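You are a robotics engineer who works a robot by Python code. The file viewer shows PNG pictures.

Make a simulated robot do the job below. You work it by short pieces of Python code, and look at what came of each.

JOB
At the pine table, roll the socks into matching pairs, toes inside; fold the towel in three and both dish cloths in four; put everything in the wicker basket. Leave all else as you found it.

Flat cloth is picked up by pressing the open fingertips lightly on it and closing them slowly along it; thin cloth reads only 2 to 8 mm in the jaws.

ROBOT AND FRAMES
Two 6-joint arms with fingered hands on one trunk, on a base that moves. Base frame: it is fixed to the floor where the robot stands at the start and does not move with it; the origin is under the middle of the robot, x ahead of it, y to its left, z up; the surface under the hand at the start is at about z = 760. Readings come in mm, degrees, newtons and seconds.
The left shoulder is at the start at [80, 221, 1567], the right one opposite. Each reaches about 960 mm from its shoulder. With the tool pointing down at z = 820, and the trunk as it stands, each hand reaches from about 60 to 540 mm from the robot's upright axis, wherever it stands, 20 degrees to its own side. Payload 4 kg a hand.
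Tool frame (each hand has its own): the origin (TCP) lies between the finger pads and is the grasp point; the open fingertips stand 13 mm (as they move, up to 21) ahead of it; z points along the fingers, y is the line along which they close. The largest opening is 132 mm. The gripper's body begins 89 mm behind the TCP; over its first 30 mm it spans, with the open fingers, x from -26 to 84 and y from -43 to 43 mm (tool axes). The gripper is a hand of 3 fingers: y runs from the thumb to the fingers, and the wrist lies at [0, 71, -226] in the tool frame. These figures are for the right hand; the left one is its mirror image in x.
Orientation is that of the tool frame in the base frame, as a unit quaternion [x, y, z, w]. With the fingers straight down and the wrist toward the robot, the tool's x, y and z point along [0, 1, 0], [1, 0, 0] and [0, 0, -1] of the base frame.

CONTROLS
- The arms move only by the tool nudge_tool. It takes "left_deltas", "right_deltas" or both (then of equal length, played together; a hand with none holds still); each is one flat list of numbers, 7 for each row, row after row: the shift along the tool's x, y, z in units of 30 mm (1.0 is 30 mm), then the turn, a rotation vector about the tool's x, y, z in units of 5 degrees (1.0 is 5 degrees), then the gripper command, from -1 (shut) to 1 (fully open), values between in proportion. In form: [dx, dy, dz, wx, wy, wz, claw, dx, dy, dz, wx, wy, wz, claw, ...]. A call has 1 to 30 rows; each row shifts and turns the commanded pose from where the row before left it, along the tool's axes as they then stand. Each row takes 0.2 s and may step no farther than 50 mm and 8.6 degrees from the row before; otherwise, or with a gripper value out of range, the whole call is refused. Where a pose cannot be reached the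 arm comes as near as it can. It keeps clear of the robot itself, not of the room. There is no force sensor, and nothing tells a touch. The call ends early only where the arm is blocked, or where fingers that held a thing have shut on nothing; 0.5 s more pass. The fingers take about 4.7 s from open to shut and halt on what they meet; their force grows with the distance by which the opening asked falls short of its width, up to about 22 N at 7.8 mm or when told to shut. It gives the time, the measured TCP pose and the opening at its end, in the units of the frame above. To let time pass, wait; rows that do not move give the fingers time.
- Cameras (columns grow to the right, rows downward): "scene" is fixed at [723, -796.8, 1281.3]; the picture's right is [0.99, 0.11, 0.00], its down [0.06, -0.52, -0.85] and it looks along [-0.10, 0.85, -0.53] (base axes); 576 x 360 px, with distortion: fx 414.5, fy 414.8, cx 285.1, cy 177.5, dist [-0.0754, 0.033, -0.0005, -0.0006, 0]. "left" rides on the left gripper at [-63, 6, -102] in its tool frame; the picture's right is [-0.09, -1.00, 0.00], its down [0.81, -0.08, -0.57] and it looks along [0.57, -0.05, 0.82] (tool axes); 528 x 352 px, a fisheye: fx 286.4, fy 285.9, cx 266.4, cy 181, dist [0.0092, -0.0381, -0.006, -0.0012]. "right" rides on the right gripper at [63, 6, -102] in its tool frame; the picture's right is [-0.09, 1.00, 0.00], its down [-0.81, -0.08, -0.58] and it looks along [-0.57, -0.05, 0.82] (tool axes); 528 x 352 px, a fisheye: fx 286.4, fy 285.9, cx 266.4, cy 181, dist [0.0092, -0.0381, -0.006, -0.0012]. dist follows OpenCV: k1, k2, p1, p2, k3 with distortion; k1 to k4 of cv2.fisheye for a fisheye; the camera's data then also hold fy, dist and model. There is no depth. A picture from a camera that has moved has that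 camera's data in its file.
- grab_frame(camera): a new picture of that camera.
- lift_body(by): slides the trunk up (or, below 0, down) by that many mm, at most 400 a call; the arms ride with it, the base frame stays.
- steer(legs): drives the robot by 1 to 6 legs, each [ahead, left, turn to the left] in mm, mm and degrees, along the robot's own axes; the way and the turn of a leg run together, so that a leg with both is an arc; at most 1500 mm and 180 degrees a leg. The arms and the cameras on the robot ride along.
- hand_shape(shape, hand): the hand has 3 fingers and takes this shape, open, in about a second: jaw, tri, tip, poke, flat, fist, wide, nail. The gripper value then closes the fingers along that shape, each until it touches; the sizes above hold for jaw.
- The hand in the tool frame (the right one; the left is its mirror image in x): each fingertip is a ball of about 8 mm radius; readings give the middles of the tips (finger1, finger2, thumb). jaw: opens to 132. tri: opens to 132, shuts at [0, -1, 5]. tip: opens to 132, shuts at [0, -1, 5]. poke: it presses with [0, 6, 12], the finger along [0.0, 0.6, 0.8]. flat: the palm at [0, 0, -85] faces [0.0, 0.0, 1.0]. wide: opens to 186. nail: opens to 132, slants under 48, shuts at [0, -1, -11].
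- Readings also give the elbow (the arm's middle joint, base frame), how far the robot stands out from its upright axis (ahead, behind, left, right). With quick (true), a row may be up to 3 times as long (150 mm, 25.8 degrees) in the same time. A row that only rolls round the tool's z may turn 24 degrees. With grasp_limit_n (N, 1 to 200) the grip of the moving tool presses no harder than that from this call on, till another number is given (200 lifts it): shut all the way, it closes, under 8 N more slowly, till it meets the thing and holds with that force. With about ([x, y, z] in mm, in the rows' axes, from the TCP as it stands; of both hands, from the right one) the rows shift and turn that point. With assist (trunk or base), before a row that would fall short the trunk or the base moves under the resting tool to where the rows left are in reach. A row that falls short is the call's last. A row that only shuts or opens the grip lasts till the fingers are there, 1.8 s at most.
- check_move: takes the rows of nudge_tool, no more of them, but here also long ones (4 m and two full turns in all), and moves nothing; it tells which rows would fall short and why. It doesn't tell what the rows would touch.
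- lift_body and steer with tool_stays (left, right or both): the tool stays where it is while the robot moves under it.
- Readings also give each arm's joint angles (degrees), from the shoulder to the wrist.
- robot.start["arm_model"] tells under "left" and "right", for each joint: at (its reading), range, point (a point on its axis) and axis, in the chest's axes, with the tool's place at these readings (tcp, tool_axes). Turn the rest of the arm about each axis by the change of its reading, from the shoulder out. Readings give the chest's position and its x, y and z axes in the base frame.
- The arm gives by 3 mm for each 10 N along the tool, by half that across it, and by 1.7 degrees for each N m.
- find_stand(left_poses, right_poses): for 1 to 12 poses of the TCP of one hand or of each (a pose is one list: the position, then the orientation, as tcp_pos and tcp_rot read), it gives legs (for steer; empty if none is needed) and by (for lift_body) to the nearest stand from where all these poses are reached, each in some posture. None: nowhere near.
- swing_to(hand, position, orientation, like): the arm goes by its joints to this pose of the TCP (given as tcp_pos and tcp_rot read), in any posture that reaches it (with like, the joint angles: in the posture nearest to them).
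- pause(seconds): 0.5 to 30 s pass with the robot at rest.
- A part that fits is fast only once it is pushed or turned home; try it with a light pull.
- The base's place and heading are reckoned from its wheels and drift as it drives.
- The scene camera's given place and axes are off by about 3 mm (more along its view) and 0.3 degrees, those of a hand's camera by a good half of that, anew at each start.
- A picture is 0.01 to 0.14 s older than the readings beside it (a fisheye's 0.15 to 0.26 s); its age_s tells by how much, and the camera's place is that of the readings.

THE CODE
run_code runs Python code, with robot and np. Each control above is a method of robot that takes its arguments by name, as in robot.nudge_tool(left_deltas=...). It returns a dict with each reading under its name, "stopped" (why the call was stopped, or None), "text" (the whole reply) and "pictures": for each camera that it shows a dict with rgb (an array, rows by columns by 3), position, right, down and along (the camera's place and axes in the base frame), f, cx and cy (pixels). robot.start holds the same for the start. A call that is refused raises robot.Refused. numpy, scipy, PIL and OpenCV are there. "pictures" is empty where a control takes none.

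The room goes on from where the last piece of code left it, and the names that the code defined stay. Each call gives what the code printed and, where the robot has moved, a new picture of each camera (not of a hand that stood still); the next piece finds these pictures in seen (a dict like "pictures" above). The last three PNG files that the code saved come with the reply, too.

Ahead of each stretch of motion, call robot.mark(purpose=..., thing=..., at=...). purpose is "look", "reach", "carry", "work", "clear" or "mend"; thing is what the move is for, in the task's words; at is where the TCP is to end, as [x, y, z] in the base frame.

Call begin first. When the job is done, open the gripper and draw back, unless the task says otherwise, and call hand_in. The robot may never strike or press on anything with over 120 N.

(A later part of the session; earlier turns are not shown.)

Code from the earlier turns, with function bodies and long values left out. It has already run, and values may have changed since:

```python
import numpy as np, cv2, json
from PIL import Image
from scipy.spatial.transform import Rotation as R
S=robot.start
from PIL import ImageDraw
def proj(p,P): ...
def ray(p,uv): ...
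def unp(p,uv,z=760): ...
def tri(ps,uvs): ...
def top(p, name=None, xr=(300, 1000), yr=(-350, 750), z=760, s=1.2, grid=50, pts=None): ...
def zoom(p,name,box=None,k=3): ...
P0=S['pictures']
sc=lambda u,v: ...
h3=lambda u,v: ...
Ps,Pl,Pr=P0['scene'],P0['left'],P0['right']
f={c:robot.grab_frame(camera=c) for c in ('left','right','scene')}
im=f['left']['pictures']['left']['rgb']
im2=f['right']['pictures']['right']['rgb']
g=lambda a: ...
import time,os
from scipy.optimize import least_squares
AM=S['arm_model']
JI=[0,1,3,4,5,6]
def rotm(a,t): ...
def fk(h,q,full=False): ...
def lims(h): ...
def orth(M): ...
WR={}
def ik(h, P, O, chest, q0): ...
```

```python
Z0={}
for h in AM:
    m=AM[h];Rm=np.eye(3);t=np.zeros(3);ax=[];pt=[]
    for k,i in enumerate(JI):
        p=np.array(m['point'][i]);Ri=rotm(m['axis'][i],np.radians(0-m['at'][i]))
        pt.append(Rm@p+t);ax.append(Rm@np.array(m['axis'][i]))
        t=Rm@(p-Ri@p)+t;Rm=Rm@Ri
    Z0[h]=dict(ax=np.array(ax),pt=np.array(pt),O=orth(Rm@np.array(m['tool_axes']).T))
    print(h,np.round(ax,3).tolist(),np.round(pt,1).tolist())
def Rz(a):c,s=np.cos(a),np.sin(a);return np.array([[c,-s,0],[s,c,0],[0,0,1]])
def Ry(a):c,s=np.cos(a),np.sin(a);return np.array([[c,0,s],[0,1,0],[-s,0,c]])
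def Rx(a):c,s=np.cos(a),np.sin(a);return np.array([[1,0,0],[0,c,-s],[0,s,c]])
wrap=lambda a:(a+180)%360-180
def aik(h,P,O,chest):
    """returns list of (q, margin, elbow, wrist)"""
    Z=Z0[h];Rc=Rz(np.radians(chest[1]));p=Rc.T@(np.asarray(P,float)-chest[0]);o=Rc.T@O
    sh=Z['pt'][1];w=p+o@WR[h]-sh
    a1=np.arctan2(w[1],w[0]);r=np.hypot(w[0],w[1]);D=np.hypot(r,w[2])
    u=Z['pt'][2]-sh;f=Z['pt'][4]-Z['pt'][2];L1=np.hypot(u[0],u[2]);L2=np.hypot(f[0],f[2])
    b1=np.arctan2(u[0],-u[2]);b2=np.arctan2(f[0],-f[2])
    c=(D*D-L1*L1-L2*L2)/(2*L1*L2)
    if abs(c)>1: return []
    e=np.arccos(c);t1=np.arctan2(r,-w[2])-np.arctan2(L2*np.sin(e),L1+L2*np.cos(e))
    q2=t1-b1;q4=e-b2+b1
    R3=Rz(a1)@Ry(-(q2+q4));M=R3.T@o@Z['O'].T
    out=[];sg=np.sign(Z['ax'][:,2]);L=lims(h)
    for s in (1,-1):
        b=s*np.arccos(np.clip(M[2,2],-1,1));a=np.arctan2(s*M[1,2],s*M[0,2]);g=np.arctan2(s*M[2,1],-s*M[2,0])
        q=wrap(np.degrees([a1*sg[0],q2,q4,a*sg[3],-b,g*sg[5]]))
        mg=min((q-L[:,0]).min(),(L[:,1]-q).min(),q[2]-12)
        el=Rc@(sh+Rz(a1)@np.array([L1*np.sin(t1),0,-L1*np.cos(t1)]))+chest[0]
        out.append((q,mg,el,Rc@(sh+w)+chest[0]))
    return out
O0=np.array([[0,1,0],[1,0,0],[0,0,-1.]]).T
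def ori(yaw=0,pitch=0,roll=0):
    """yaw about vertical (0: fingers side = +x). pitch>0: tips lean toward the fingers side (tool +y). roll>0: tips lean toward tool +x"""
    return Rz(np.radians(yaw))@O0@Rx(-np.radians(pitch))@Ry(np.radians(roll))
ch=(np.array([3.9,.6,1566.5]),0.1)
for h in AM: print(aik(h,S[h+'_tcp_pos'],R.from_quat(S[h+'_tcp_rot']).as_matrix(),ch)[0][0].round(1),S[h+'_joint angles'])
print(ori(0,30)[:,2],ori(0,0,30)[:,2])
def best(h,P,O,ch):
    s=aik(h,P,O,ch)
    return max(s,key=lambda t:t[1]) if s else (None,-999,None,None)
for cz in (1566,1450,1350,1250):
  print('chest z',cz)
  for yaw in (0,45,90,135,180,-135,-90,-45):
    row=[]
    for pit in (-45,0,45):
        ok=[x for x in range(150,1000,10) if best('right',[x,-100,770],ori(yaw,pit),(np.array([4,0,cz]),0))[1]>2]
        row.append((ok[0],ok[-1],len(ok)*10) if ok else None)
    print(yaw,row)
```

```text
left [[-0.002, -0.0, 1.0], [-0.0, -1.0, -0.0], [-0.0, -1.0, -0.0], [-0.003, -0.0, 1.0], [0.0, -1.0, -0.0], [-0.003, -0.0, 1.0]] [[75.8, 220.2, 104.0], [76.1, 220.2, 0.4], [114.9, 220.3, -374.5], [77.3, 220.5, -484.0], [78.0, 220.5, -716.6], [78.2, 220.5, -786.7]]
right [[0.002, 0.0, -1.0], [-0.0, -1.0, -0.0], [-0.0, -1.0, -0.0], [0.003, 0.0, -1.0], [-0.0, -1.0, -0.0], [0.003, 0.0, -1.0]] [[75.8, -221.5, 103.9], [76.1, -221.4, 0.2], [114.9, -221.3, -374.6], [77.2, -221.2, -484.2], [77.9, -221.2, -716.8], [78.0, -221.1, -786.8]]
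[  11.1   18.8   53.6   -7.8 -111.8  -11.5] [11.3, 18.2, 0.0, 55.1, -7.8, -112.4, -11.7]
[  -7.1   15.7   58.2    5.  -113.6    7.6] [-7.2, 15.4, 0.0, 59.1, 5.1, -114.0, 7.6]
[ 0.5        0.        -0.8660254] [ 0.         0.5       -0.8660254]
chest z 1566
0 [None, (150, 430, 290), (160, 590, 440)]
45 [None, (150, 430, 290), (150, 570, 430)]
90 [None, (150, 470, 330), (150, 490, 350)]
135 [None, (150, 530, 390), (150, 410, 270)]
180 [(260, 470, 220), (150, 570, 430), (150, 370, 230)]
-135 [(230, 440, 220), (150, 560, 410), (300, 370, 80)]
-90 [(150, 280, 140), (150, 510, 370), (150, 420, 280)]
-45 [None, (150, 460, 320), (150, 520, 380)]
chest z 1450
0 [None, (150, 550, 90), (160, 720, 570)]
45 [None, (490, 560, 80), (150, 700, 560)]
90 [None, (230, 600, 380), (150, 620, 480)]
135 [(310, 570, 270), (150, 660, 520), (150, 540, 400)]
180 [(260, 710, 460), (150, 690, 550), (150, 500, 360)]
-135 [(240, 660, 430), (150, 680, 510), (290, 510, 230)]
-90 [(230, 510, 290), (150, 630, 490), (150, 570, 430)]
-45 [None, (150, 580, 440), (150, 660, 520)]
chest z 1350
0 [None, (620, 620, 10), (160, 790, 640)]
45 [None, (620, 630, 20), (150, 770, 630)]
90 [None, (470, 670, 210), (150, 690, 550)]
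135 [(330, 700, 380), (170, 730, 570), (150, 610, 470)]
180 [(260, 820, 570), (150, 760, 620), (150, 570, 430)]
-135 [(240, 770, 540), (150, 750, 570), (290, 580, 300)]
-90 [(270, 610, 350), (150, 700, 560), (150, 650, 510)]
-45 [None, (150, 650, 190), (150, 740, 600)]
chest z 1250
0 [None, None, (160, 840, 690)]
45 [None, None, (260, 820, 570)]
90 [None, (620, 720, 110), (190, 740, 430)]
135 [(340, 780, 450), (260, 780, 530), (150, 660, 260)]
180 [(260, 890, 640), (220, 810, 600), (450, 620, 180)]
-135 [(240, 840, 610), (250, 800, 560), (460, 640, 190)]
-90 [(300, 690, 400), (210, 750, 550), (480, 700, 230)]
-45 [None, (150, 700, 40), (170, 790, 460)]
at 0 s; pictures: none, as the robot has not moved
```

```python
def mg(h,P,O,ch,br=None):
    s=aik(h,P,O,ch)
    if not s: return -99
    return max(t[1] for t in s) if br is None else s[br][1]
print(aik('right',S['right_tcp_pos'],O0,ch)[0][0])
poses=[]
for P in ([660,20],[645,-252],[672,158],[655,-115]):
    for z in (778,920): poses.append(('right',P+[z],ori(119)))
for P in ([452,158],[435,-112],[462,303],[442,25]):
    for z in (778,920): poses.append(('left',P+[z],ori(LY:=-90)))
for dx,dy in ((0,0),(10,135)):
  for (x,y,yw) in ((660,-270,119),(610,-180,119),(570,-130,145),(510,-118,172),(430,-112,176)):
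    for pt in (-50,0,50): poses.append(('right',[x+dx,y+dy,785],ori(yw,pt)))
res=[]
for bx in range(0,260,40):
  for by in (0,50,100,150,200):
    for cz in range(1300,1570,30):
        c=(np.array([bx+4,by,cz]),0)
        m=np.array([mg(*p,c,0) for p in poses]);res.append((m.min(),(m<2).sum(),bx,by,cz))
res.sort(key=lambda r:(r[1],-r[0]))
for r in res[:15]:print(np.round(r,1))
r=res[0];c=(np.array([r[2]+4,r[3],r[4]]),0)
for p in poses:
    s=aik(*p,c);print(p[0],p[1],p[2][:,2].round(1),s[0][0].round() if s else None)
```

```text
[  -7.13340328   15.8707015    57.9149176     5.05793735 -113.62768346
    7.57082278]
[ -24.9    5.   120.    50.  1420. ]
[ -33.2    5.   160.     0.  1390. ]
[ -23.8    6.   160.    50.  1450. ]
[ -99.    6.  120.    0. 1390.]
[ -99.    6.  160.    0. 1420.]
[ -99.    6.  160.    0. 1480.]
[ -26.6    7.   200.    50.  1450. ]
[ -28.    7.  160.   50. 1420.]
[ -28.9    7.   120.    50.  1390. ]
[ -29.3    7.    80.    50.  1360. ]
[ -31.8    7.   200.     0.  1420. ]
[ -32.7    7.   120.    50.  1360. ]
[ -32.8    7.    80.    50.  1330. ]
[ -33.8    7.   120.     0.  1360. ]
[ -38.3    7.   240.    50.  1480. ]
right [660, 20, 778] [ 0.  0. -1.] [-31.  19.  64. -40. -86. -85.]
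right [660, 20, 920] [ 0.  0. -1.] [ -31.   19.   89.  -42. -104. -100.]
right [645, -252, 778] [ 0.  0. -1.] [   3.    5.   84.  -36.  -69. -114.]
right [645, -252, 920] [ 0.  0. -1.] [   3.    6.  106.  -33.  -88. -128.]
right [672, 158, 778] [ 0.  0. -1.] [-42.  46.  19. -40. -78. -64.]
right [672, 158, 920] [ 0.  0. -1.] [ -42.   34.   64.  -41. -105.  -86.]
right [655, -115, 778] [ 0.  0. -1.] [-16.   9.  78. -40. -79. -99.]
right [655, -115, 920] [ 0.  0. -1.] [ -16.   10.  101.  -39.  -98. -113.]
left [452, 158, 778] [ 0.  0. -1.] [ -36.  -11.  100.  -34. -112.  -61.]
left [452, 158, 920] [ 0.  0. -1.] [ -36.   -9.  122.  -43. -131.  -78.]
left [435, -112, 778] [ 0.  0. -1.] [ -63.   22.   60.  -20. -118.  -31.]
left [435, -112, 920] [ 0.  0. -1.] [ -63.   21.   85.  -27. -140.  -43.]
left [462, 303, 778] [ 0.  0. -1.] [ -8. -18. 106. -40. -94. -83.]
left [462, 303, 920] [ 0.  0. -1.] [  -8.  -16.  128.  -44. -112.  -99.]
left [442, 25, 778] [ 0.  0. -1.] [ -53.    3.   86.  -27. -120.  -44.]
left [442, 25, 920] [ 0.  0. -1.] [ -53.    4.  108.  -37. -140.  -61.]
right [660, -270, 785] [ 0.4 -0.7 -0.6] [-15.   5.  61. -96. -77. -65.]
right [660, -270, 785] [ 0.  0. -1.] [   5.    7.   82.  -35.  -68. -117.]
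right [660, -270, 785] [-0.4  0.7 -0.6] [  22.   37.   31.    6.  -76. -143.]
right [610, -180, 785] [ 0.4 -0.7 -0.6] [-31.   3.  64. -89. -92. -66.]
right [610, -180, 785] [ 0.  0. -1.] [  -8.   -0.   91.  -38.  -77. -107.]
right [610, -180, 785] [-0.4  0.7 -0.6] [  14.   18.   62.    7.  -87. -134.]
right [570, -130, 785] [ 0.6 -0.4 -0.6] [-41. -13.  79. -96. -77. -66.]
right [570, -130, 785] [ 0.  0. -1.] [ -15.   -9.  100.  -33.  -66. -123.]
right [570, -130, 785] [-0.6  0.4 -0.6] [   4.   16.   65.    5.  -90. -149.]
right [510, -118, 785] [ 0.8 -0.1 -0.6] [ -42.  -30.   91. -113.  -56.  -53.]
right [510, -118, 785] [ 0.  0. -1.] [ -15.  -20.  109.  -18.  -52. -151.]
right [510, -118, 785] [-0.8  0.1 -0.6] [  -5.   10.   74.    2.  -94. -167.]
right [430, -112, 785] [ 0.8 -0.1 -0.6] [-81. -36.  93. -93. -86. -57.]
right [430, -112, 785] [ 0.  0. -1.] [ -22.  -32.  116.  -22.  -49. -145.]
right [430, -112, 785] [-0.8  0.1 -0.6] [  -8.   -3.   89.    2.  -96. -168.]
right [670, -135, 785] [ 0.4 -0.7 -0.6] [-32.  17.  44. -89. -93. -61.]
right [670, -135, 785] [ 0.  0. -1.] [ -13.   10.   78.  -39.  -78. -101.]
right [670, -135, 785] [-0.4  0.7 -0.6] [   8.   29.   45.    8.  -80. -129.]
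right [620, -45, 785] [ 0.4 -0.7 -0.6] [ -45.   22.   37.  -81. -104.  -58.]
right [620, -45, 785] [ 0.  0. -1.] [-26.   8.  81. -40. -87. -92.]
right [620, -45, 785] [-0.4  0.7 -0.6] [  -2.   18.   63.    9.  -86. -118.]
right [580, 5, 785] [ 0.6 -0.4 -0.6] [-56.   4.  62. -90. -91. -66.]
right [580, 5, 785] [ 0.  0. -1.] [ -34.    1.   89.  -38.  -77. -107.]
right [580, 5, 785] [-0.6  0.4 -0.6] [ -12.   20.   60.    7.  -87. -134.]
right [520, 17, 785] [ 0.8 -0.1 -0.6] [-65. -14.  81. -97. -74. -65.]
right [520, 17, 785] [ 0.  0. -1.] [ -38.   -9.  100.  -31.  -64. -126.]
right [520, 17, 785] [-0.8  0.1 -0.6] [ -21.   17.   65.    5.  -90. -151.]
right [440, 23, 785] [ 0.8 -0.1 -0.6] [-84. -19.  84. -91. -88. -65.]
right [440, 23, 785] [ 0.  0. -1.] [ -50.  -18.  107.  -34.  -67. -119.]
right [440, 23, 785] [-0.8  0.1 -0.6] [ -27.    5.   80.    5.  -94. -149.]
at 0 s; pictures: none, as the robot has not moved
```

```python
def mkposes(LY):
    poses=[]
    for P in ([660,20],[645,-252],[672,158],[655,-115]):
        for z in (778,900): poses.append(('right',P+[z],ori(119)))
    for P in ([452,158],[435,-112],[462,303],[442,25]):
        for z in (778,900): poses.append(('left',P+[z],ori(LY)))
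    for dx,dy in ((0,0),(10,135)):
      for (x,y,yw) in ((660,-270,119),(610,-180,119),(570,-130,145),(510,-118,172),(430,-112,176)):
        for pt in (-50,0,50): poses.append(('right',[x+dx,y+dy,785],ori(yw,pt)))
    return poses
for LY in (86,):
  poses=mkposes(LY);res=[]
  for bx in range(40,260,30):
    for by in (0,40,80,120,160):
      for cz in range(1330,1530,25):
        c=(np.array([bx+4,by,cz]),0)
        m=np.array([mg(*p,c,0) for p in poses]);res.append((m.min(),(m<2).sum(),bx,by,cz))
  res.sort(key=lambda r:(r[1],-r[0]))
  for r in res[:12]:print(np.round(r,1))
r=res[0];c=(np.array([r[2]+4,r[3],r[4]]),0)
for p in poses[:16]:
    s=aik(*p,c);print(p[0],p[1],p[2][:,2].round(1),s[0][0].round() if s else None)
def avg(cam,n=6):
    ps=[robot.grab_frame(camera=cam)['pictures'][cam] for _ in range(n)]
    p=dict(ps[-1]);p['rgb']=np.mean([q['rgb'].astype(float) for q in ps],0).round().astype(np.uint8);return p
Ps=avg('scene');Pl=avg('left');Pr=avg('right')
top(Ps,'a.png',xr=(350,750),yr=(-320,380),z=763,s=2)
```

```text
[-9.400e+00  1.000e+00  1.300e+02  4.000e+01  1.405e+03]
[-1.14e+01  1.00e+00  1.00e+02  4.00e+01  1.38e+03]
[-1.26e+01  1.00e+00  1.30e+02  4.00e+01  1.38e+03]
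[  -7.2    2.   160.    40.  1430. ]
[ -10.5    2.   160.    40.  1405. ]
[ -13.8    2.   160.    40.  1380. ]
[ -14.    2.  190.    0. 1430.]
[ -14.5    2.   100.    40.  1355. ]
[ -15.7    2.   160.     0.  1405. ]
[ -15.8    2.   130.    40.  1355. ]
[ -17.3    2.   130.     0.  1380. ]
[ -17.3    2.   190.    40.  1405. ]
right [660, 20, 778] [ 0.  0. -1.] [-32.  18.  69. -40. -90. -85.]
right [660, 20, 900] [ 0.  0. -1.] [ -32.   18.   89.  -42. -105.  -99.]
right [645, -252, 778] [ 0.  0. -1.] [   1.    3.   88.  -36.  -72. -115.]
right [645, -252, 900] [ 0.  0. -1.] [   1.    5.  107.  -34.  -89. -126.]
right [672, 158, 778] [ 0.  0. -1.] [-43.  40.  31. -39. -85. -68.]
right [672, 158, 900] [ 0.  0. -1.] [ -43.   34.   64.  -40. -105.  -84.]
right [655, -115, 778] [ 0.  0. -1.] [-17.   8.  83. -40. -83. -99.]
right [655, -115, 900] [ 0.  0. -1.] [ -17.    9.  101.  -40.  -98. -112.]
left [452, 158, 778] [ 0.  0. -1.] [ -7. -20. 110.  40. -88.  93.]
left [452, 158, 900] [ 0.  0. -1.] [  -7.  -19.  130.   42. -104.  106.]
left [435, -112, 778] [ 0.  0. -1.] [-53.  -0.  92.  29. -63. 132.]
left [435, -112, 900] [ 0.  0. -1.] [-53.   1. 111.  26. -81. 142.]
left [462, 303, 778] [ 0.  0. -1.] [  24.  -15.  107.   37. -108.   69.]
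left [462, 303, 900] [ 0.  0. -1.] [  24.  -14.  126.   44. -124.   84.]
left [442, 25, 778] [ 0.  0. -1.] [-35. -14. 106.  36. -72. 115.]
left [442, 25, 900] [ 0.  0. -1.] [-35. -12. 125.  34. -89. 127.]
at 0 s; pictures: a.png
```

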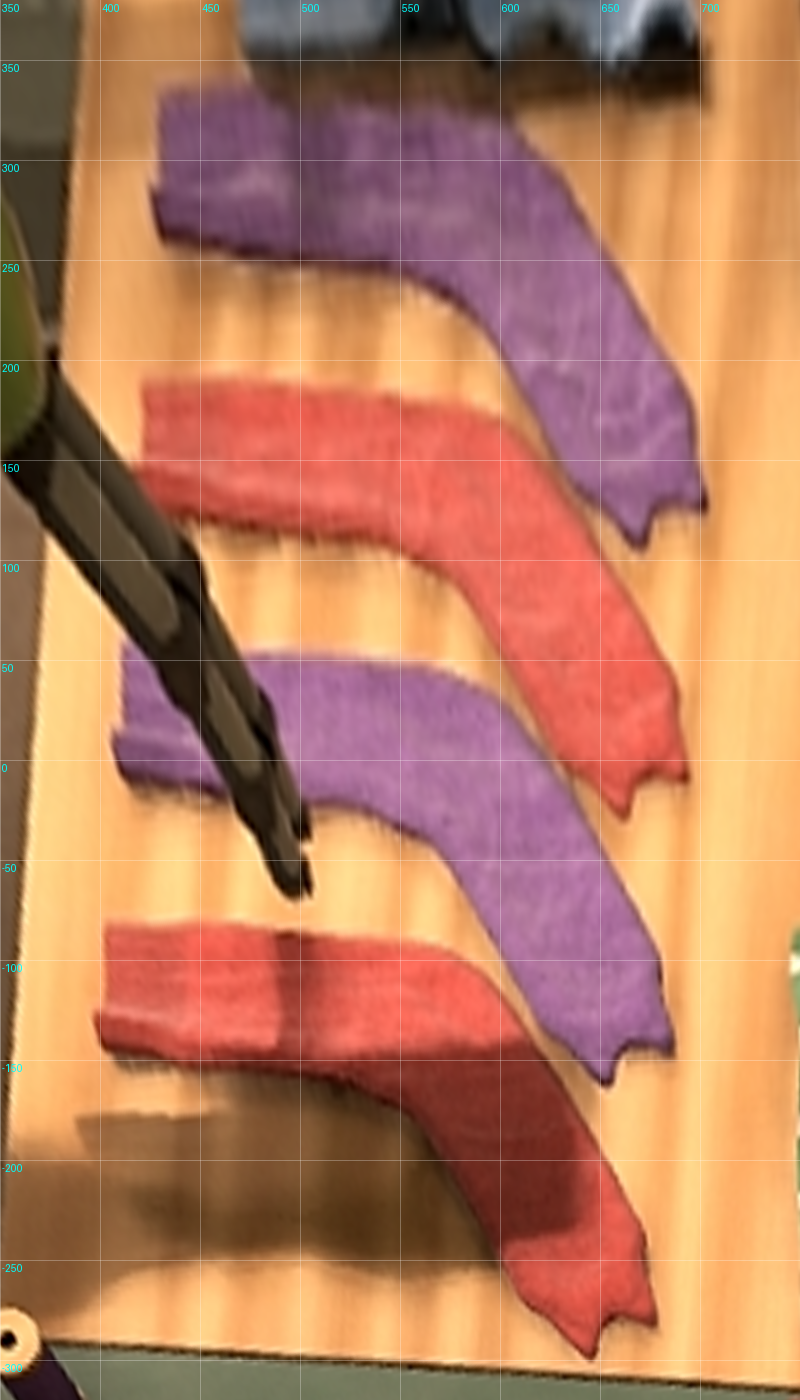

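```python
from scipy.interpolate import PchipInterpolator
def adj(p,x):
    q=dict(p);M=R.from_rotvec(np.radians(x[3:6])).as_matrix()
    q['position']=np.asarray(p['position'])+x[:3]
    for k in('right','down','along'):q[k]=M@np.asarray(p[k])
    return q
cor=[('l',sc(405,268),h3(926,395),764),('l',sc(381,314),h3(983,150),764),('l',sc(482,255),h3(752,475),763),('l',sc(461,110),h3(860,963),760),
('r',sc(86,730),h3(526,214),763),('r',sc(686,810),h3(1457,242),762),('r',sc(772,790),h3(1527,208),762),('r',sc(938,1066),h3(1541,575),762),
('r',h3(342,791),h3(581,813),None),('r',h3(241,794),h3(441,828),None),('r',h3(441,900),h3(882,953),None)]
def rs(x):
    s=adj(Ps,x[:6]);l=adj(Pl,x[6:12]);r=adj(Pr,x[12:18]);o=[x[:3]/3,x[3:6]/.3,x[6:9]/1.7,x[9:12]/.17,x[12:15]/1.7,x[15:18]/.17]
    for i,(c,a,b,z) in enumerate(cor):
        X=x[18+3*i:21+3*i];o+=[(proj(s,X)-a)/.6,(proj(l if c=='l' else r,X)-b)/.8]
        if z:o.append([(X[2]-z)/2])
    return np.concatenate(o)
x0=np.r_[np.zeros(18),np.concatenate([tri([Ps,Pl if c=='l' else Pr],[a,b])[0] for c,a,b,z in cor])]
r=least_squares(rs,x0,loss='soft_l1');print(r.x[:18].round(2).reshape(3,6),r.x[18:].round(1).reshape(-1,3),r.cost)
SC=r.x[:6].copy()
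def scene(n=5): return adj(avg('scene',n),SC)

LAST=dict(S);CMD={};OPEN={'left':132,'right':132}
def eul(O,yaw_hint=0):
    M=O@O0.T  # = Rz(yaw) * O0 Rx(-p) Ry(r) O0^T = Rz(yaw) Ry(-p) Rx(r)
    a=R.from_matrix(M).as_euler('ZYX',degrees=True)
    return [yaw_hint+wrap(a[0]-yaw_hint),-a[1],a[2]]
assert np.allclose(eul(ori(30,20,10)),[30,20,10])
def meas(h,r=None,hint=None):
    r=r or LAST;O=R.from_quat(r[h+'_tcp_rot']).as_matrix()
    return np.r_[r[h+'_tcp_pos'],eul(O,hint if hint is not None else (CMD[h][3] if h in CMD else 0))]
def sync(hs=('left','right')):
    for h in hs: CMD[h]=np.r_[meas(h),OPEN[h]]
def chest(r=None):
    r=r or LAST;a=r['chest axes'][0];return (np.array(r['chest position'],float),np.degrees(np.arctan2(a[1],a[0])))
def report(r):
    LAST.update({k:v for k,v in r.items() if k!='pictures'})
    print('t',r.get('clock'),'stopped:',r['stopped'])
    for h in('left','right'):
        if h+'_tcp_pos' in r:
            m=meas(h);print(h,m.round(1),'err',(m-CMD[h][:6]).round(1),'open',r[h+'_opening'],'tips',r[h+'_fingertips'],'q',[round(a) for a in r[h+'_joint angles']])
sync()
def plan(W,v=150,w=36,ease=True):
    """W: {hand:[wp,...]} wp=(x,y,z,yaw,pitch,roll,open); v may be list per segment"""
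    A={h:np.array([CMD[h]]+[list(p) for p in W[h]],float) for h in W};n=len(next(iter(A.values())))-1
    vs=np.broadcast_to(v,n);T=[0]
    for i in range(n):
        t=0.05
        for h,a in A.items():
            ang=np.degrees(R.from_matrix(ori(*a[i,3:6]).T@ori(*a[i+1,3:6])).magnitude());ang=max(ang,abs(a[i+1,3]-a[i,3]))
            t=max(t,np.linalg.norm(a[i+1,:3]-a[i,:3])/vs[i],ang/w,abs(a[i+1,6]-a[i,6])/26)
        T.append(T[-1]+t)
    T=np.array(T);N=int(np.ceil(T[-1]/.2))+(1 if ease else 0)
    while True:
        sp=np.ones(N)
        if ease and N>=3: sp[0]=sp[-1]=.5
        u=np.r_[0,np.cumsum(sp)]/sp.sum()*T[-1]
        out={h:(PchipInterpolator(T,a)(u) if n>1 else a[0]+(a[1]-a[0])*(u/T[-1])[:,None]) for h,a in A.items()}
        if all(okrows(o) for o in out.values()): return out
        N+=1
def torows(o):
    rows=[]
    for a,b in zip(o[:-1],o[1:]):
        Oa,Ob=ori(*a[3:6]),ori(*b[3:6])
        rows.append(np.r_[Oa.T@(b[:3]-a[:3])/30,np.degrees(R.from_matrix(Oa.T@Ob).as_rotvec())/5,np.clip(2*b[6]/132-1,-1,1)])
    return np.array(rows)
def okrows(o):
    r=torows(o);return (np.linalg.norm(r[:,:3],axis=1)*30).max()<49 and (np.linalg.norm(r[:,3:6],axis=1)*5).max()<8.5
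def audit(out,c=None,verbose=True):
    c=c or chest();worst=99
    for h,o in out.items():
        q=np.array(LAST[h+'_joint angles'])[JI];ms=[];js=[]
        for p in o:
            s=aik(h,p[:3],ori(*p[3:6]),c)
            if not s: ms.append(-99);continue
            t=min(s,key=lambda t:np.abs(t[0]-q).sum());js.append(np.abs(t[0]-q).max());q=t[0];ms.append(t[1])
        if verbose: print(h,'rows',len(o)-1,'min margin',round(min(ms),1),'at',int(np.argmin(ms)),'max joint step',round(max(js[1:] or [0]),1),'end q',q.round())
        worst=min(worst,min(ms))
    return worst
def play(out,force=False,**kw):
    m=audit(out)
    if m<0.5 and not force: raise RuntimeError('margin %s'%m)
    rows={h:torows(o) for h,o in out.items()};n=len(next(iter(rows.values())));k=int(np.ceil(n/30));ed=np.linspace(0,n,k+1).round().astype(int)
    for a,b in zip(ed[:-1],ed[1:]):
        r=robot.nudge_tool(**{h+'_deltas':[float(x) for x in rows[h][a:b].ravel()] for h in rows},**kw)
        for h in rows: CMD[h]=out[h][b].copy();OPEN[h]=CMD[h][6]
        if r['stopped']: print(r['text']);report(r);raise RuntimeError('stopped')
    report(r);return r
def go(left=None,right=None,v=150,w=36,ease=True,**kw):
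    W={h:x for h,x in(('left',left),('right',right)) if x is not None}
    return play(plan(W,v,w,ease),**kw)
def mark(p,t,at): robot.mark(purpose=p,thing=t,at=[float(a) for a in at[:3]])
o=plan({'left':[(325,105,860,86,0,0,44)],'right':[(532,-28,860,119,0,0,44)]});audit(o)
print(robot.check_move(left_deltas=torows(o['left']).ravel().tolist(),right_deltas=torows(o['right']).ravel().tolist())['text'])
top(scene(),'a.png',xr=(350,750),yr=(-320,380),z=764,s=2)
```

```text
[[ 0.04  0.02  1.71  0.21 -0.12 -0.35]
 [-1.51  0.2  -0.73 -0.04  0.03  0.07]
 [ 1.48 -0.21 -1.11 -0.   -0.04 -0.07]] [[ 436.6  339.1  764.9]
 [ 433.1  275.3  764.7]
 [ 479.   367.5  763.7]
 [ 410.2  644.2  759.7]
 [ 403.5 -136.   765.6]
 [ 658.6 -151.5  760.4]
 [ 691.9 -135.8  760.9]
 [ 758.8 -283.6  762.3]
 [ 379.3 -314.6  795.4]
 [ 323.1 -324.5  795.4]
 [ 473.1 -395.2  807.6]] 6.935420797579576
left rows 18 min margin -0.2 at 4 max joint step 6.1 end q [-10. -17.  94.  41. -76.  86.]
right rows 18 min margin 1.5 at 0 max joint step 5.3 end q [-31.  23.  48. -41. -77. -75.]
every row is in reach
left fingertips at the last pose, as now bent (base frame): [[341.0, 178.0, 856.0], [317.0, 179.0, 856.0], [319.0, 30.0, 857.0]]
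right fingertips at the last pose, as now bent (base frame): [[485.0, 31.0, 856.0], [506.0, 42.0, 856.0], [567.0, -94.0, 857.0]]
at 0 s; pictures: scene, a.png
```

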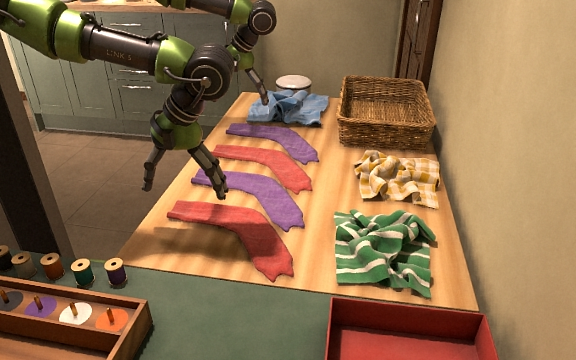

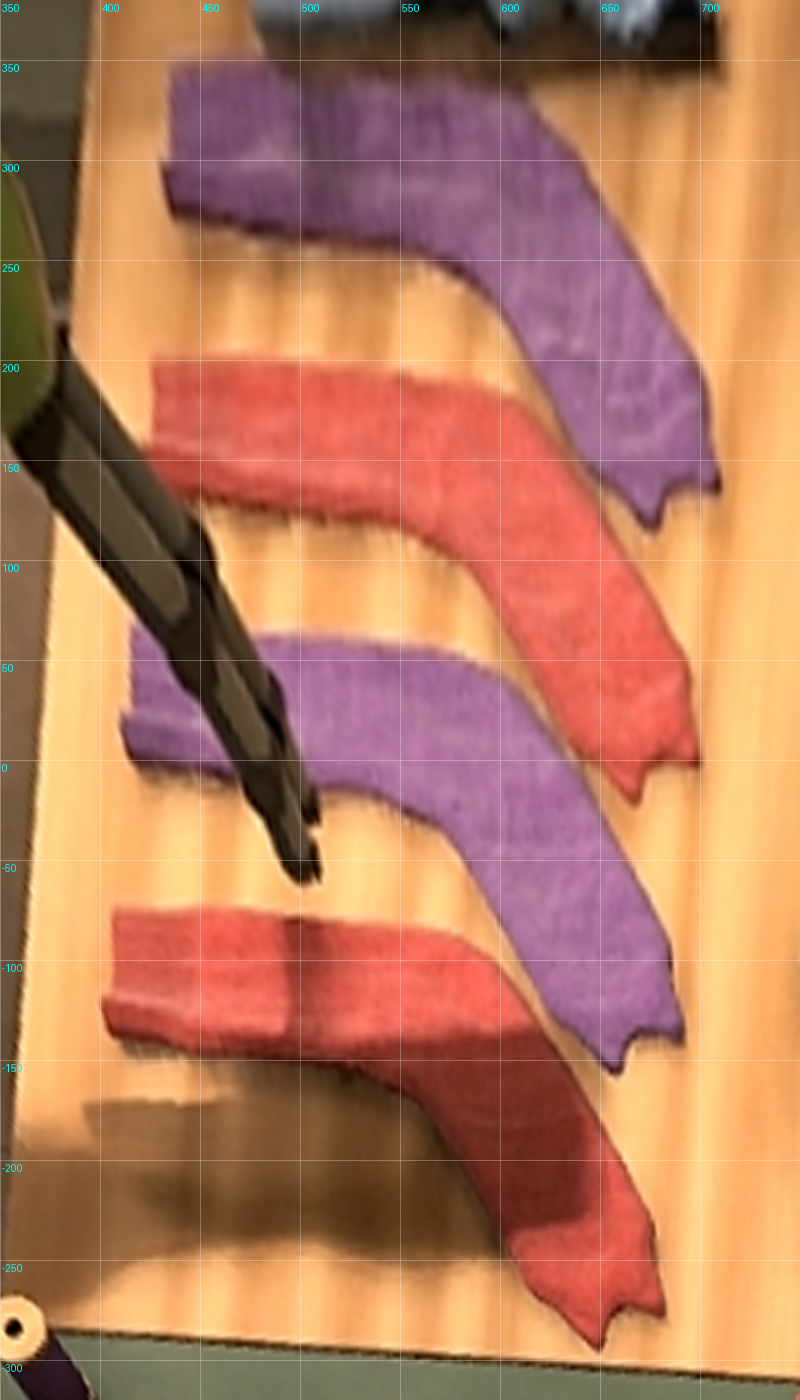

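```python
mark('reach','red sock',(657,30,850))
r=go(left=[(325,100,850,86,0,0,36)],right=[(527,-35,850,119,0,0,36)],force=True)
r=robot.steer(legs=[[130,65,0]]);report(r);print(r['robot x, y, heading'],r['stands out'])
if not r['stopped']:
    r=robot.lift_body(by=-150,tool_stays='both');report(r);print(r['text'])
sync()
```

```text
left rows 20 min margin 0.3 at 5 max joint step 5.5 end q [-11. -16.  92.  42. -74.  86.]
right rows 20 min margin 1.5 at 0 max joint step 4.8 end q [-31.  22.  47. -42. -75. -75.]
t 5.5 stopped: None
left [ 3.238e+02  9.900e+01  8.516e+02  8.580e+01 -2.000e-01  1.000e-01] err [-1.2 -1.   1.6 -0.2 -0.2  0.1] open 36.1 tips [[-12.6, 25.8, 4.8], [12.3, 25.6, 5.2], [0.1, -26.5, 3.4]] q [-12, -16, 0, 93, 42, -75, 87]
right [ 5.263e+02 -3.550e+01  8.511e+02  1.190e+02 -0.000e+00  4.000e-01] err [-0.7 -0.5  1.1 -0.  -0.   0.4] open 35.1 tips [[11.9, 26.2, 4.9], [-11.9, 26.1, 4.8], [0.1, -27.4, 4.2]] q [-31, 21, 0, 48, -42, -76, -75]
t 7.8 stopped: None
left [ 4.522e+02  1.662e+02  8.514e+02  8.640e+01 -1.000e-01 -0.000e+00] err [ 1.272e+02  6.620e+01  1.400e+00  4.000e-01 -1.000e-01 -0.000e+00] open 36.1 tips [[-12.6, 25.8, 4.8], [12.3, 25.6, 5.2], [0.1, -26.5, 3.4]] q [-12, -17, 0, 93, 42, -74, 87]
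right [ 6.544e+02  3.150e+01  8.516e+02  1.190e+02 -1.000e-01  0.000e+00] err [ 1.274e+02  6.650e+01  1.600e+00 -0.000e+00 -1.000e-01  0.000e+00] open 35.1 tips [[11.9, 26.2, 4.9], [-11.9, 26.1, 4.8], [0.1, -27.4, 4.2]] q [-31, 21, 0, 49, -42, -76, -75]
[127.2, 62.5, 0.1] [570.0, 290.0, 310.0, 320.0]
t 10.5 stopped: None
left [ 4.528e+02  1.668e+02  8.514e+02  8.640e+01 -2.000e-01 -0.000e+00] err [127.8  66.8   1.4   0.4  -0.2  -0. ] open 36.1 tips [[-12.6, 25.8, 4.8], [12.3, 25.6, 5.2], [0.1, -26.5, 3.4]] q [-12, -20, 0, 120, 40, -93, 103]
right [ 6.550e+02  3.140e+01  8.519e+02  1.190e+02 -1.000e-01  0.000e+00] err [ 1.28e+02  6.64e+01  1.90e+00 -0.00e+00 -1.00e-01  0.00e+00] open 35.1 tips [[11.9, 26.2, 4.9], [-11.9, 26.1, 4.8], [0.1, -27.4, 4.2]] q [-31, 15, 0, 84, -40, -98, -94]
clock: 10.5
left_tcp_pos: [452.8, 166.8, 851.4]
left_tcp_rot: [0.031, 1.0, -0.002, 0.0]
left_opening: 36.1
left_shape: jaw
left_fingertips: [[-12.6, 25.8, 4.8], [12.3, 25.6, 5.2], [0.1, -26.5, 3.4]]
left_joint angles: [-11.5, -19.8, 0.0, 120.5, 39.7, -93.2, 102.8]
left_elbow: [119.0, 305.0, 1051.0]
right_tcp_pos: [655.0, 31.4, 851.9]
right_tcp_rot: [-0.25, 0.968, -0.001, 0.0]
right_opening: 35.1
right_shape: jaw
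right_fingertips: [[11.9, 26.2, 4.9], [-11.9, 26.1, 4.8], [0.1, -27.4, 4.2]]
right_joint angles: [-31.0, 15.1, 0.0, 83.5, -40.5, -97.9, -93.9]
right_elbow: [325.0, -85.0, 1065.0]
trunk travel left (down, up): [-669.0, 171.0]
robot x, y, heading: [127.2, 62.5, 0.1]
stands out: [570.0, 290.0, 310.0, 320.0]
chest position: [131.6, 67.1, 1416.8]
chest axes: [[1.0, 0.0019, -0.0016], [-0.0019, 1.0, -0.0005], [0.0016, 0.0005, 1.0]]
at 11 s; pictures: scene, right, left
```

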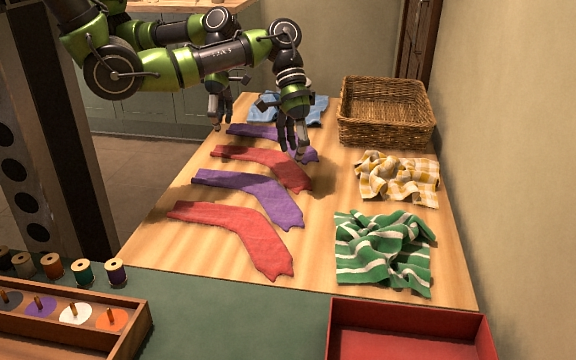

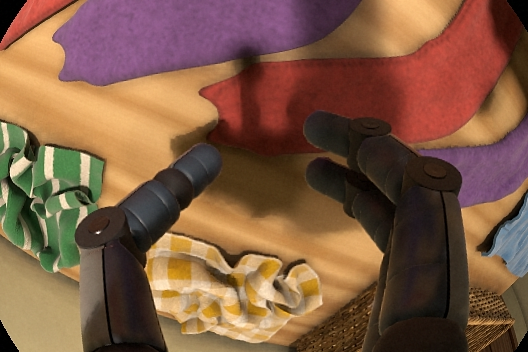

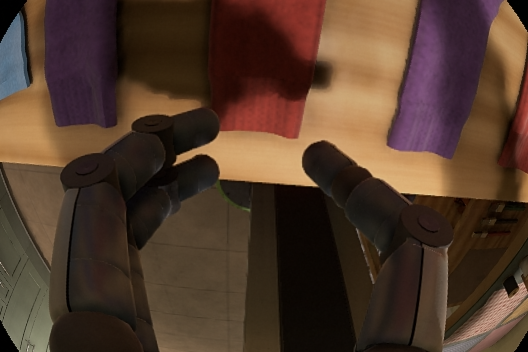

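```python
np.set_printoptions(suppress=True,precision=1,linewidth=160)
Pl1=avg('left',3);Pr1=avg('right',3);Ps1=scene()
top(Pl1,'a.png',xr=(330,600),yr=(-50,400),z=765,s=2,pts=[meas('left')])
top(Pr1,'b.png',xr=(500,1050),yr=(-320,330),z=763,s=1.6,pts=[meas('right')])
def tips(h,r=None):
    r=r or LAST;O=R.from_quat(r[h+'_tcp_rot']).as_matrix();return np.array(r[h+'_tcp_pos'])+np.array(r[h+'_fingertips'])@O.T
def zoomp(p,name,box,k=5,pts=None):
    im=Image.fromarray(p['rgb']).crop(box);im=im.resize((int(im.size[0]*k),int(im.size[1]*k)),Image.LANCZOS);d=ImageDraw.Draw(im)
    if pts is not None:
        for u,v in proj(p,np.array(pts)):
            u=(u+.5-box[0])*k;v=(v+.5-box[1])*k;d.ellipse([u-3,v-3,u+3,v+3],outline=(0,255,255))
    im.save(name);return im
zoomp(Ps1,'c.png',(190,80,330,180),9,np.r_[tips('left'),tips('right')])
```

```text
at 11 s; pictures: a.png, b.png, c.png
```

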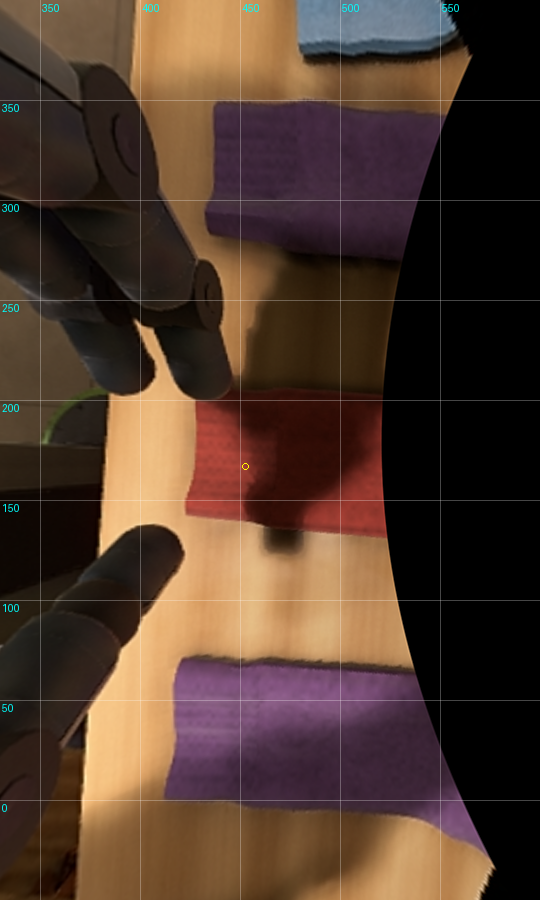

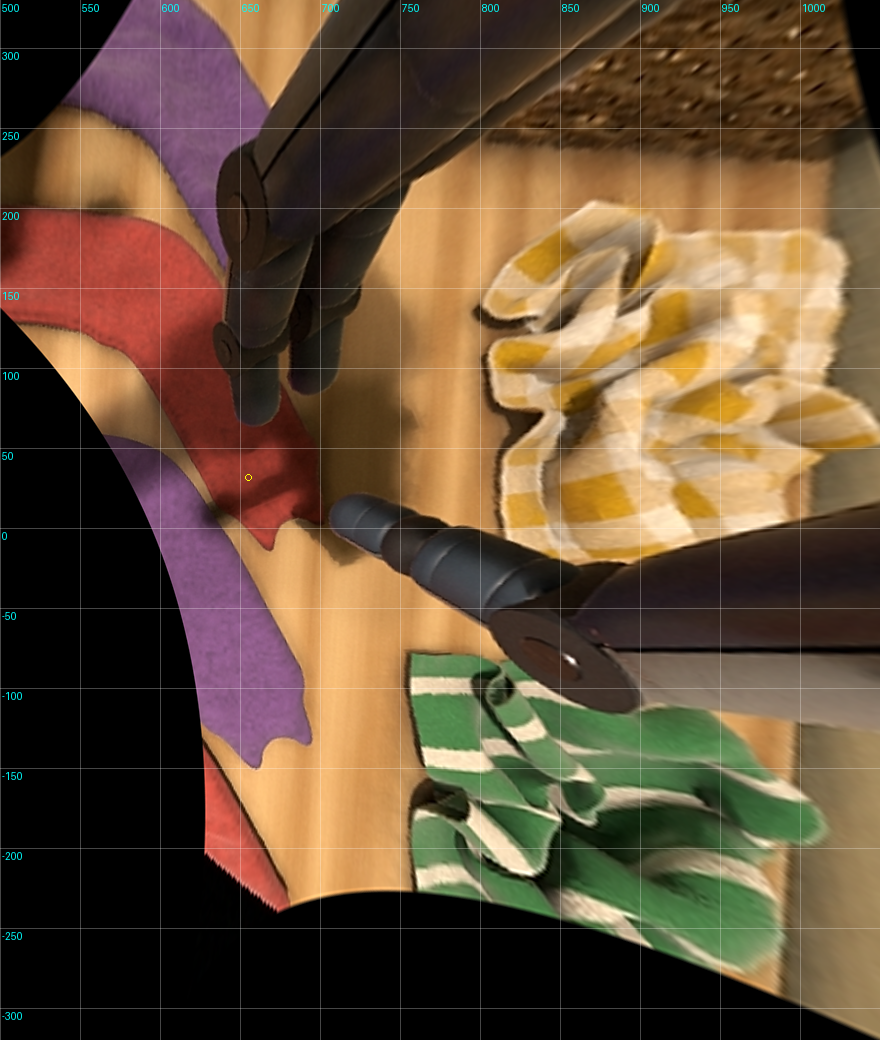

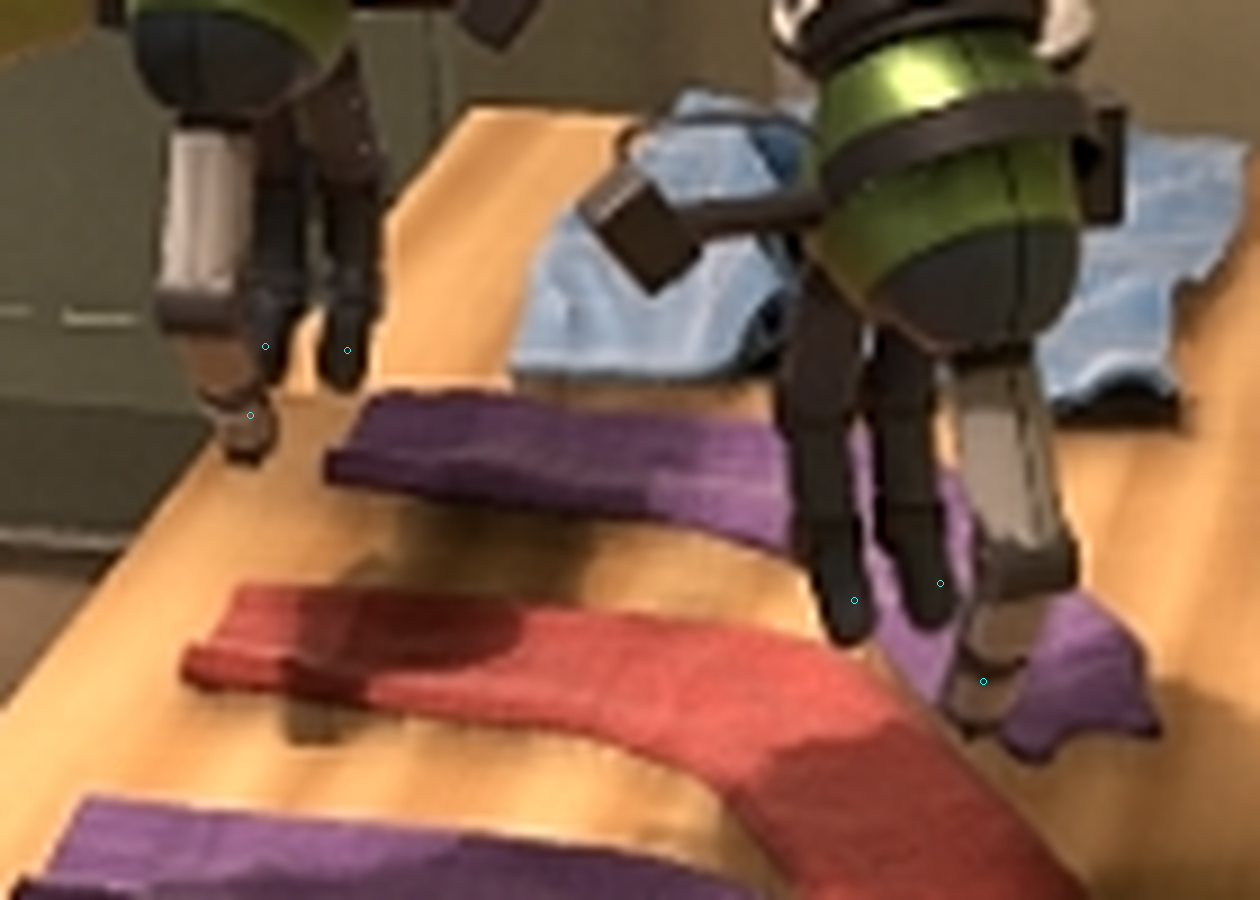

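```python
mark('reach','red sock',(657,38,775))
r=go(left=[(453,172,790,86,0,0,36),(453,172,775,86,0,0,36)],right=[(657,38,790,119,0,0,36),(657,38,775,119,0,0,36)],v=[120,40])
print(tips('left'),tips('right'))
```

```text
left rows 6 min margin 21.9 at 0 max joint step 4.1 end q [-10. -19. 107.  40. -84.  93.]
right rows 6 min margin 17.6 at 0 max joint step 4.9 end q [-31.  17.  67. -40. -87. -84.]
t 12.3 stopped: None
left [453.1 171.4 775.7  85.8  -0.    0.1] err [ 0.1 -0.6  0.7 -0.2 -0.   0.1] open 36.7 tips [[-12.6, 25.8, 4.8], [12.3, 25.6, 5.2], [0.1, -26.5, 3.4]] q [-10, -19, 0, 107, 40, -85, 94]
right [657.4  38.6 776.  119.   -0.   -0.1] err [ 0.4  0.6  1.  -0.  -0.  -0.1] open 35.4 tips [[11.9, 26.2, 4.9], [-11.9, 26.1, 4.8], [0.1, -27.4, 4.2]] q [-32, 17, 0, 68, -40, -88, -85]
[[467.6 196.2 770.9]
 [442.7 197.8 770.5]
 [451.  145.  772.3]] [[634.3  55.8 771.1]
 [655.2  67.2 771.2]
 [670.6  14.6 771.8]]
at 12 s; pictures: scene, right, left
```

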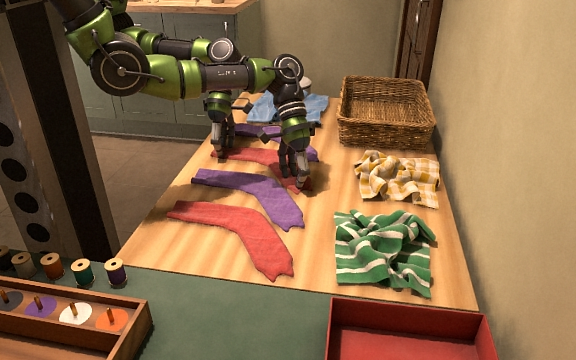

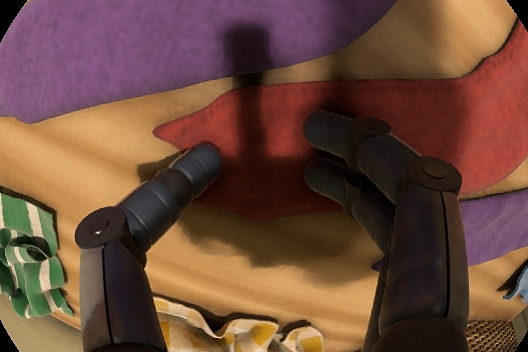

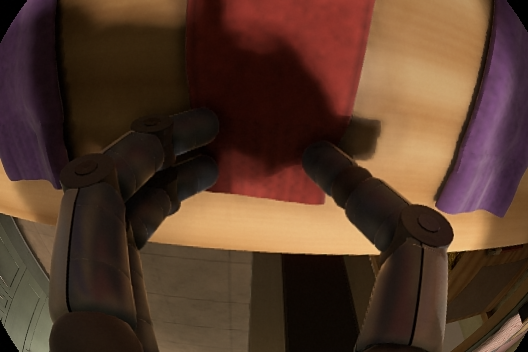

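```python
def seq(W):
    """explicit rows: {hand:[wp,...]}"""
    return {h:np.array([CMD[h]]+[list(p) for p in W[h]],float) for h in W}
def closing(h,z=None,step=4,end=0,hold=2,n=None):
    c=CMD[h].copy();out=[]
    if z is not None: c[2]=z;out.append(c.copy())
    n=n or int(np.ceil(abs(c[6]-end)/step))
    for o in np.linspace(c[6],end,n+1)[1:]:
        d=c.copy();d[6]=o;out.append(d)
    return out+[out[-1]]*hold
r=play(seq({h:closing(h,772) for h in('left','right')}))
def look(name='v.png',box=None,k=4,hands=('left','right')):
    global Ps1,Pl1,Pr1
    Ps1=scene(4);ims=[]
    if box: zoomp(Ps1,'s_'+name,box,k)
    for h in hands:
        p=avg(h,2)
        if h=='left':Pl1=p
        else:Pr1=p
        im=(255*(p['rgb']/255.)**0.7).astype(np.uint8)
        Image.fromarray(im).resize((1056,704),Image.LANCZOS).save(h[0]+'_'+name)
look(box=(180,110,340,230),k=7)
```

```text
left rows 12 min margin 30.6 at 0 max joint step 0.6 end q [-10. -19. 106.  40. -84.  93.]
right rows 12 min margin 27.9 at 0 max joint step 0.7 end q [-31.  18.  66. -40. -87. -84.]
t 15.5 stopped: None
left [453.4 171.9 772.9  85.9  -0.    0. ] err [ 0.4 -0.1  0.9 -0.1 -0.   0. ] open 9.6 tips [[-11.4, 7.7, 3.1], [12.5, 6.8, 3.1], [-0.4, -5.8, 0.9]] q [-10, -19, 0, 107, 40, -84, 93]
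right [657.4  39.2 773.1 119.   -0.   -0.1] err [ 0.4  1.2  1.1 -0.  -0.  -0.1] open 9.6 tips [[12.3, 8.1, 2.5], [-11.7, 7.5, 3.4], [-0.7, -5.2, 0.2]] q [-32, 17, 0, 67, -40, -87, -84]
at 16 s; pictures: scene, right, left, s_v.png, l_v.png, r_v.png
```

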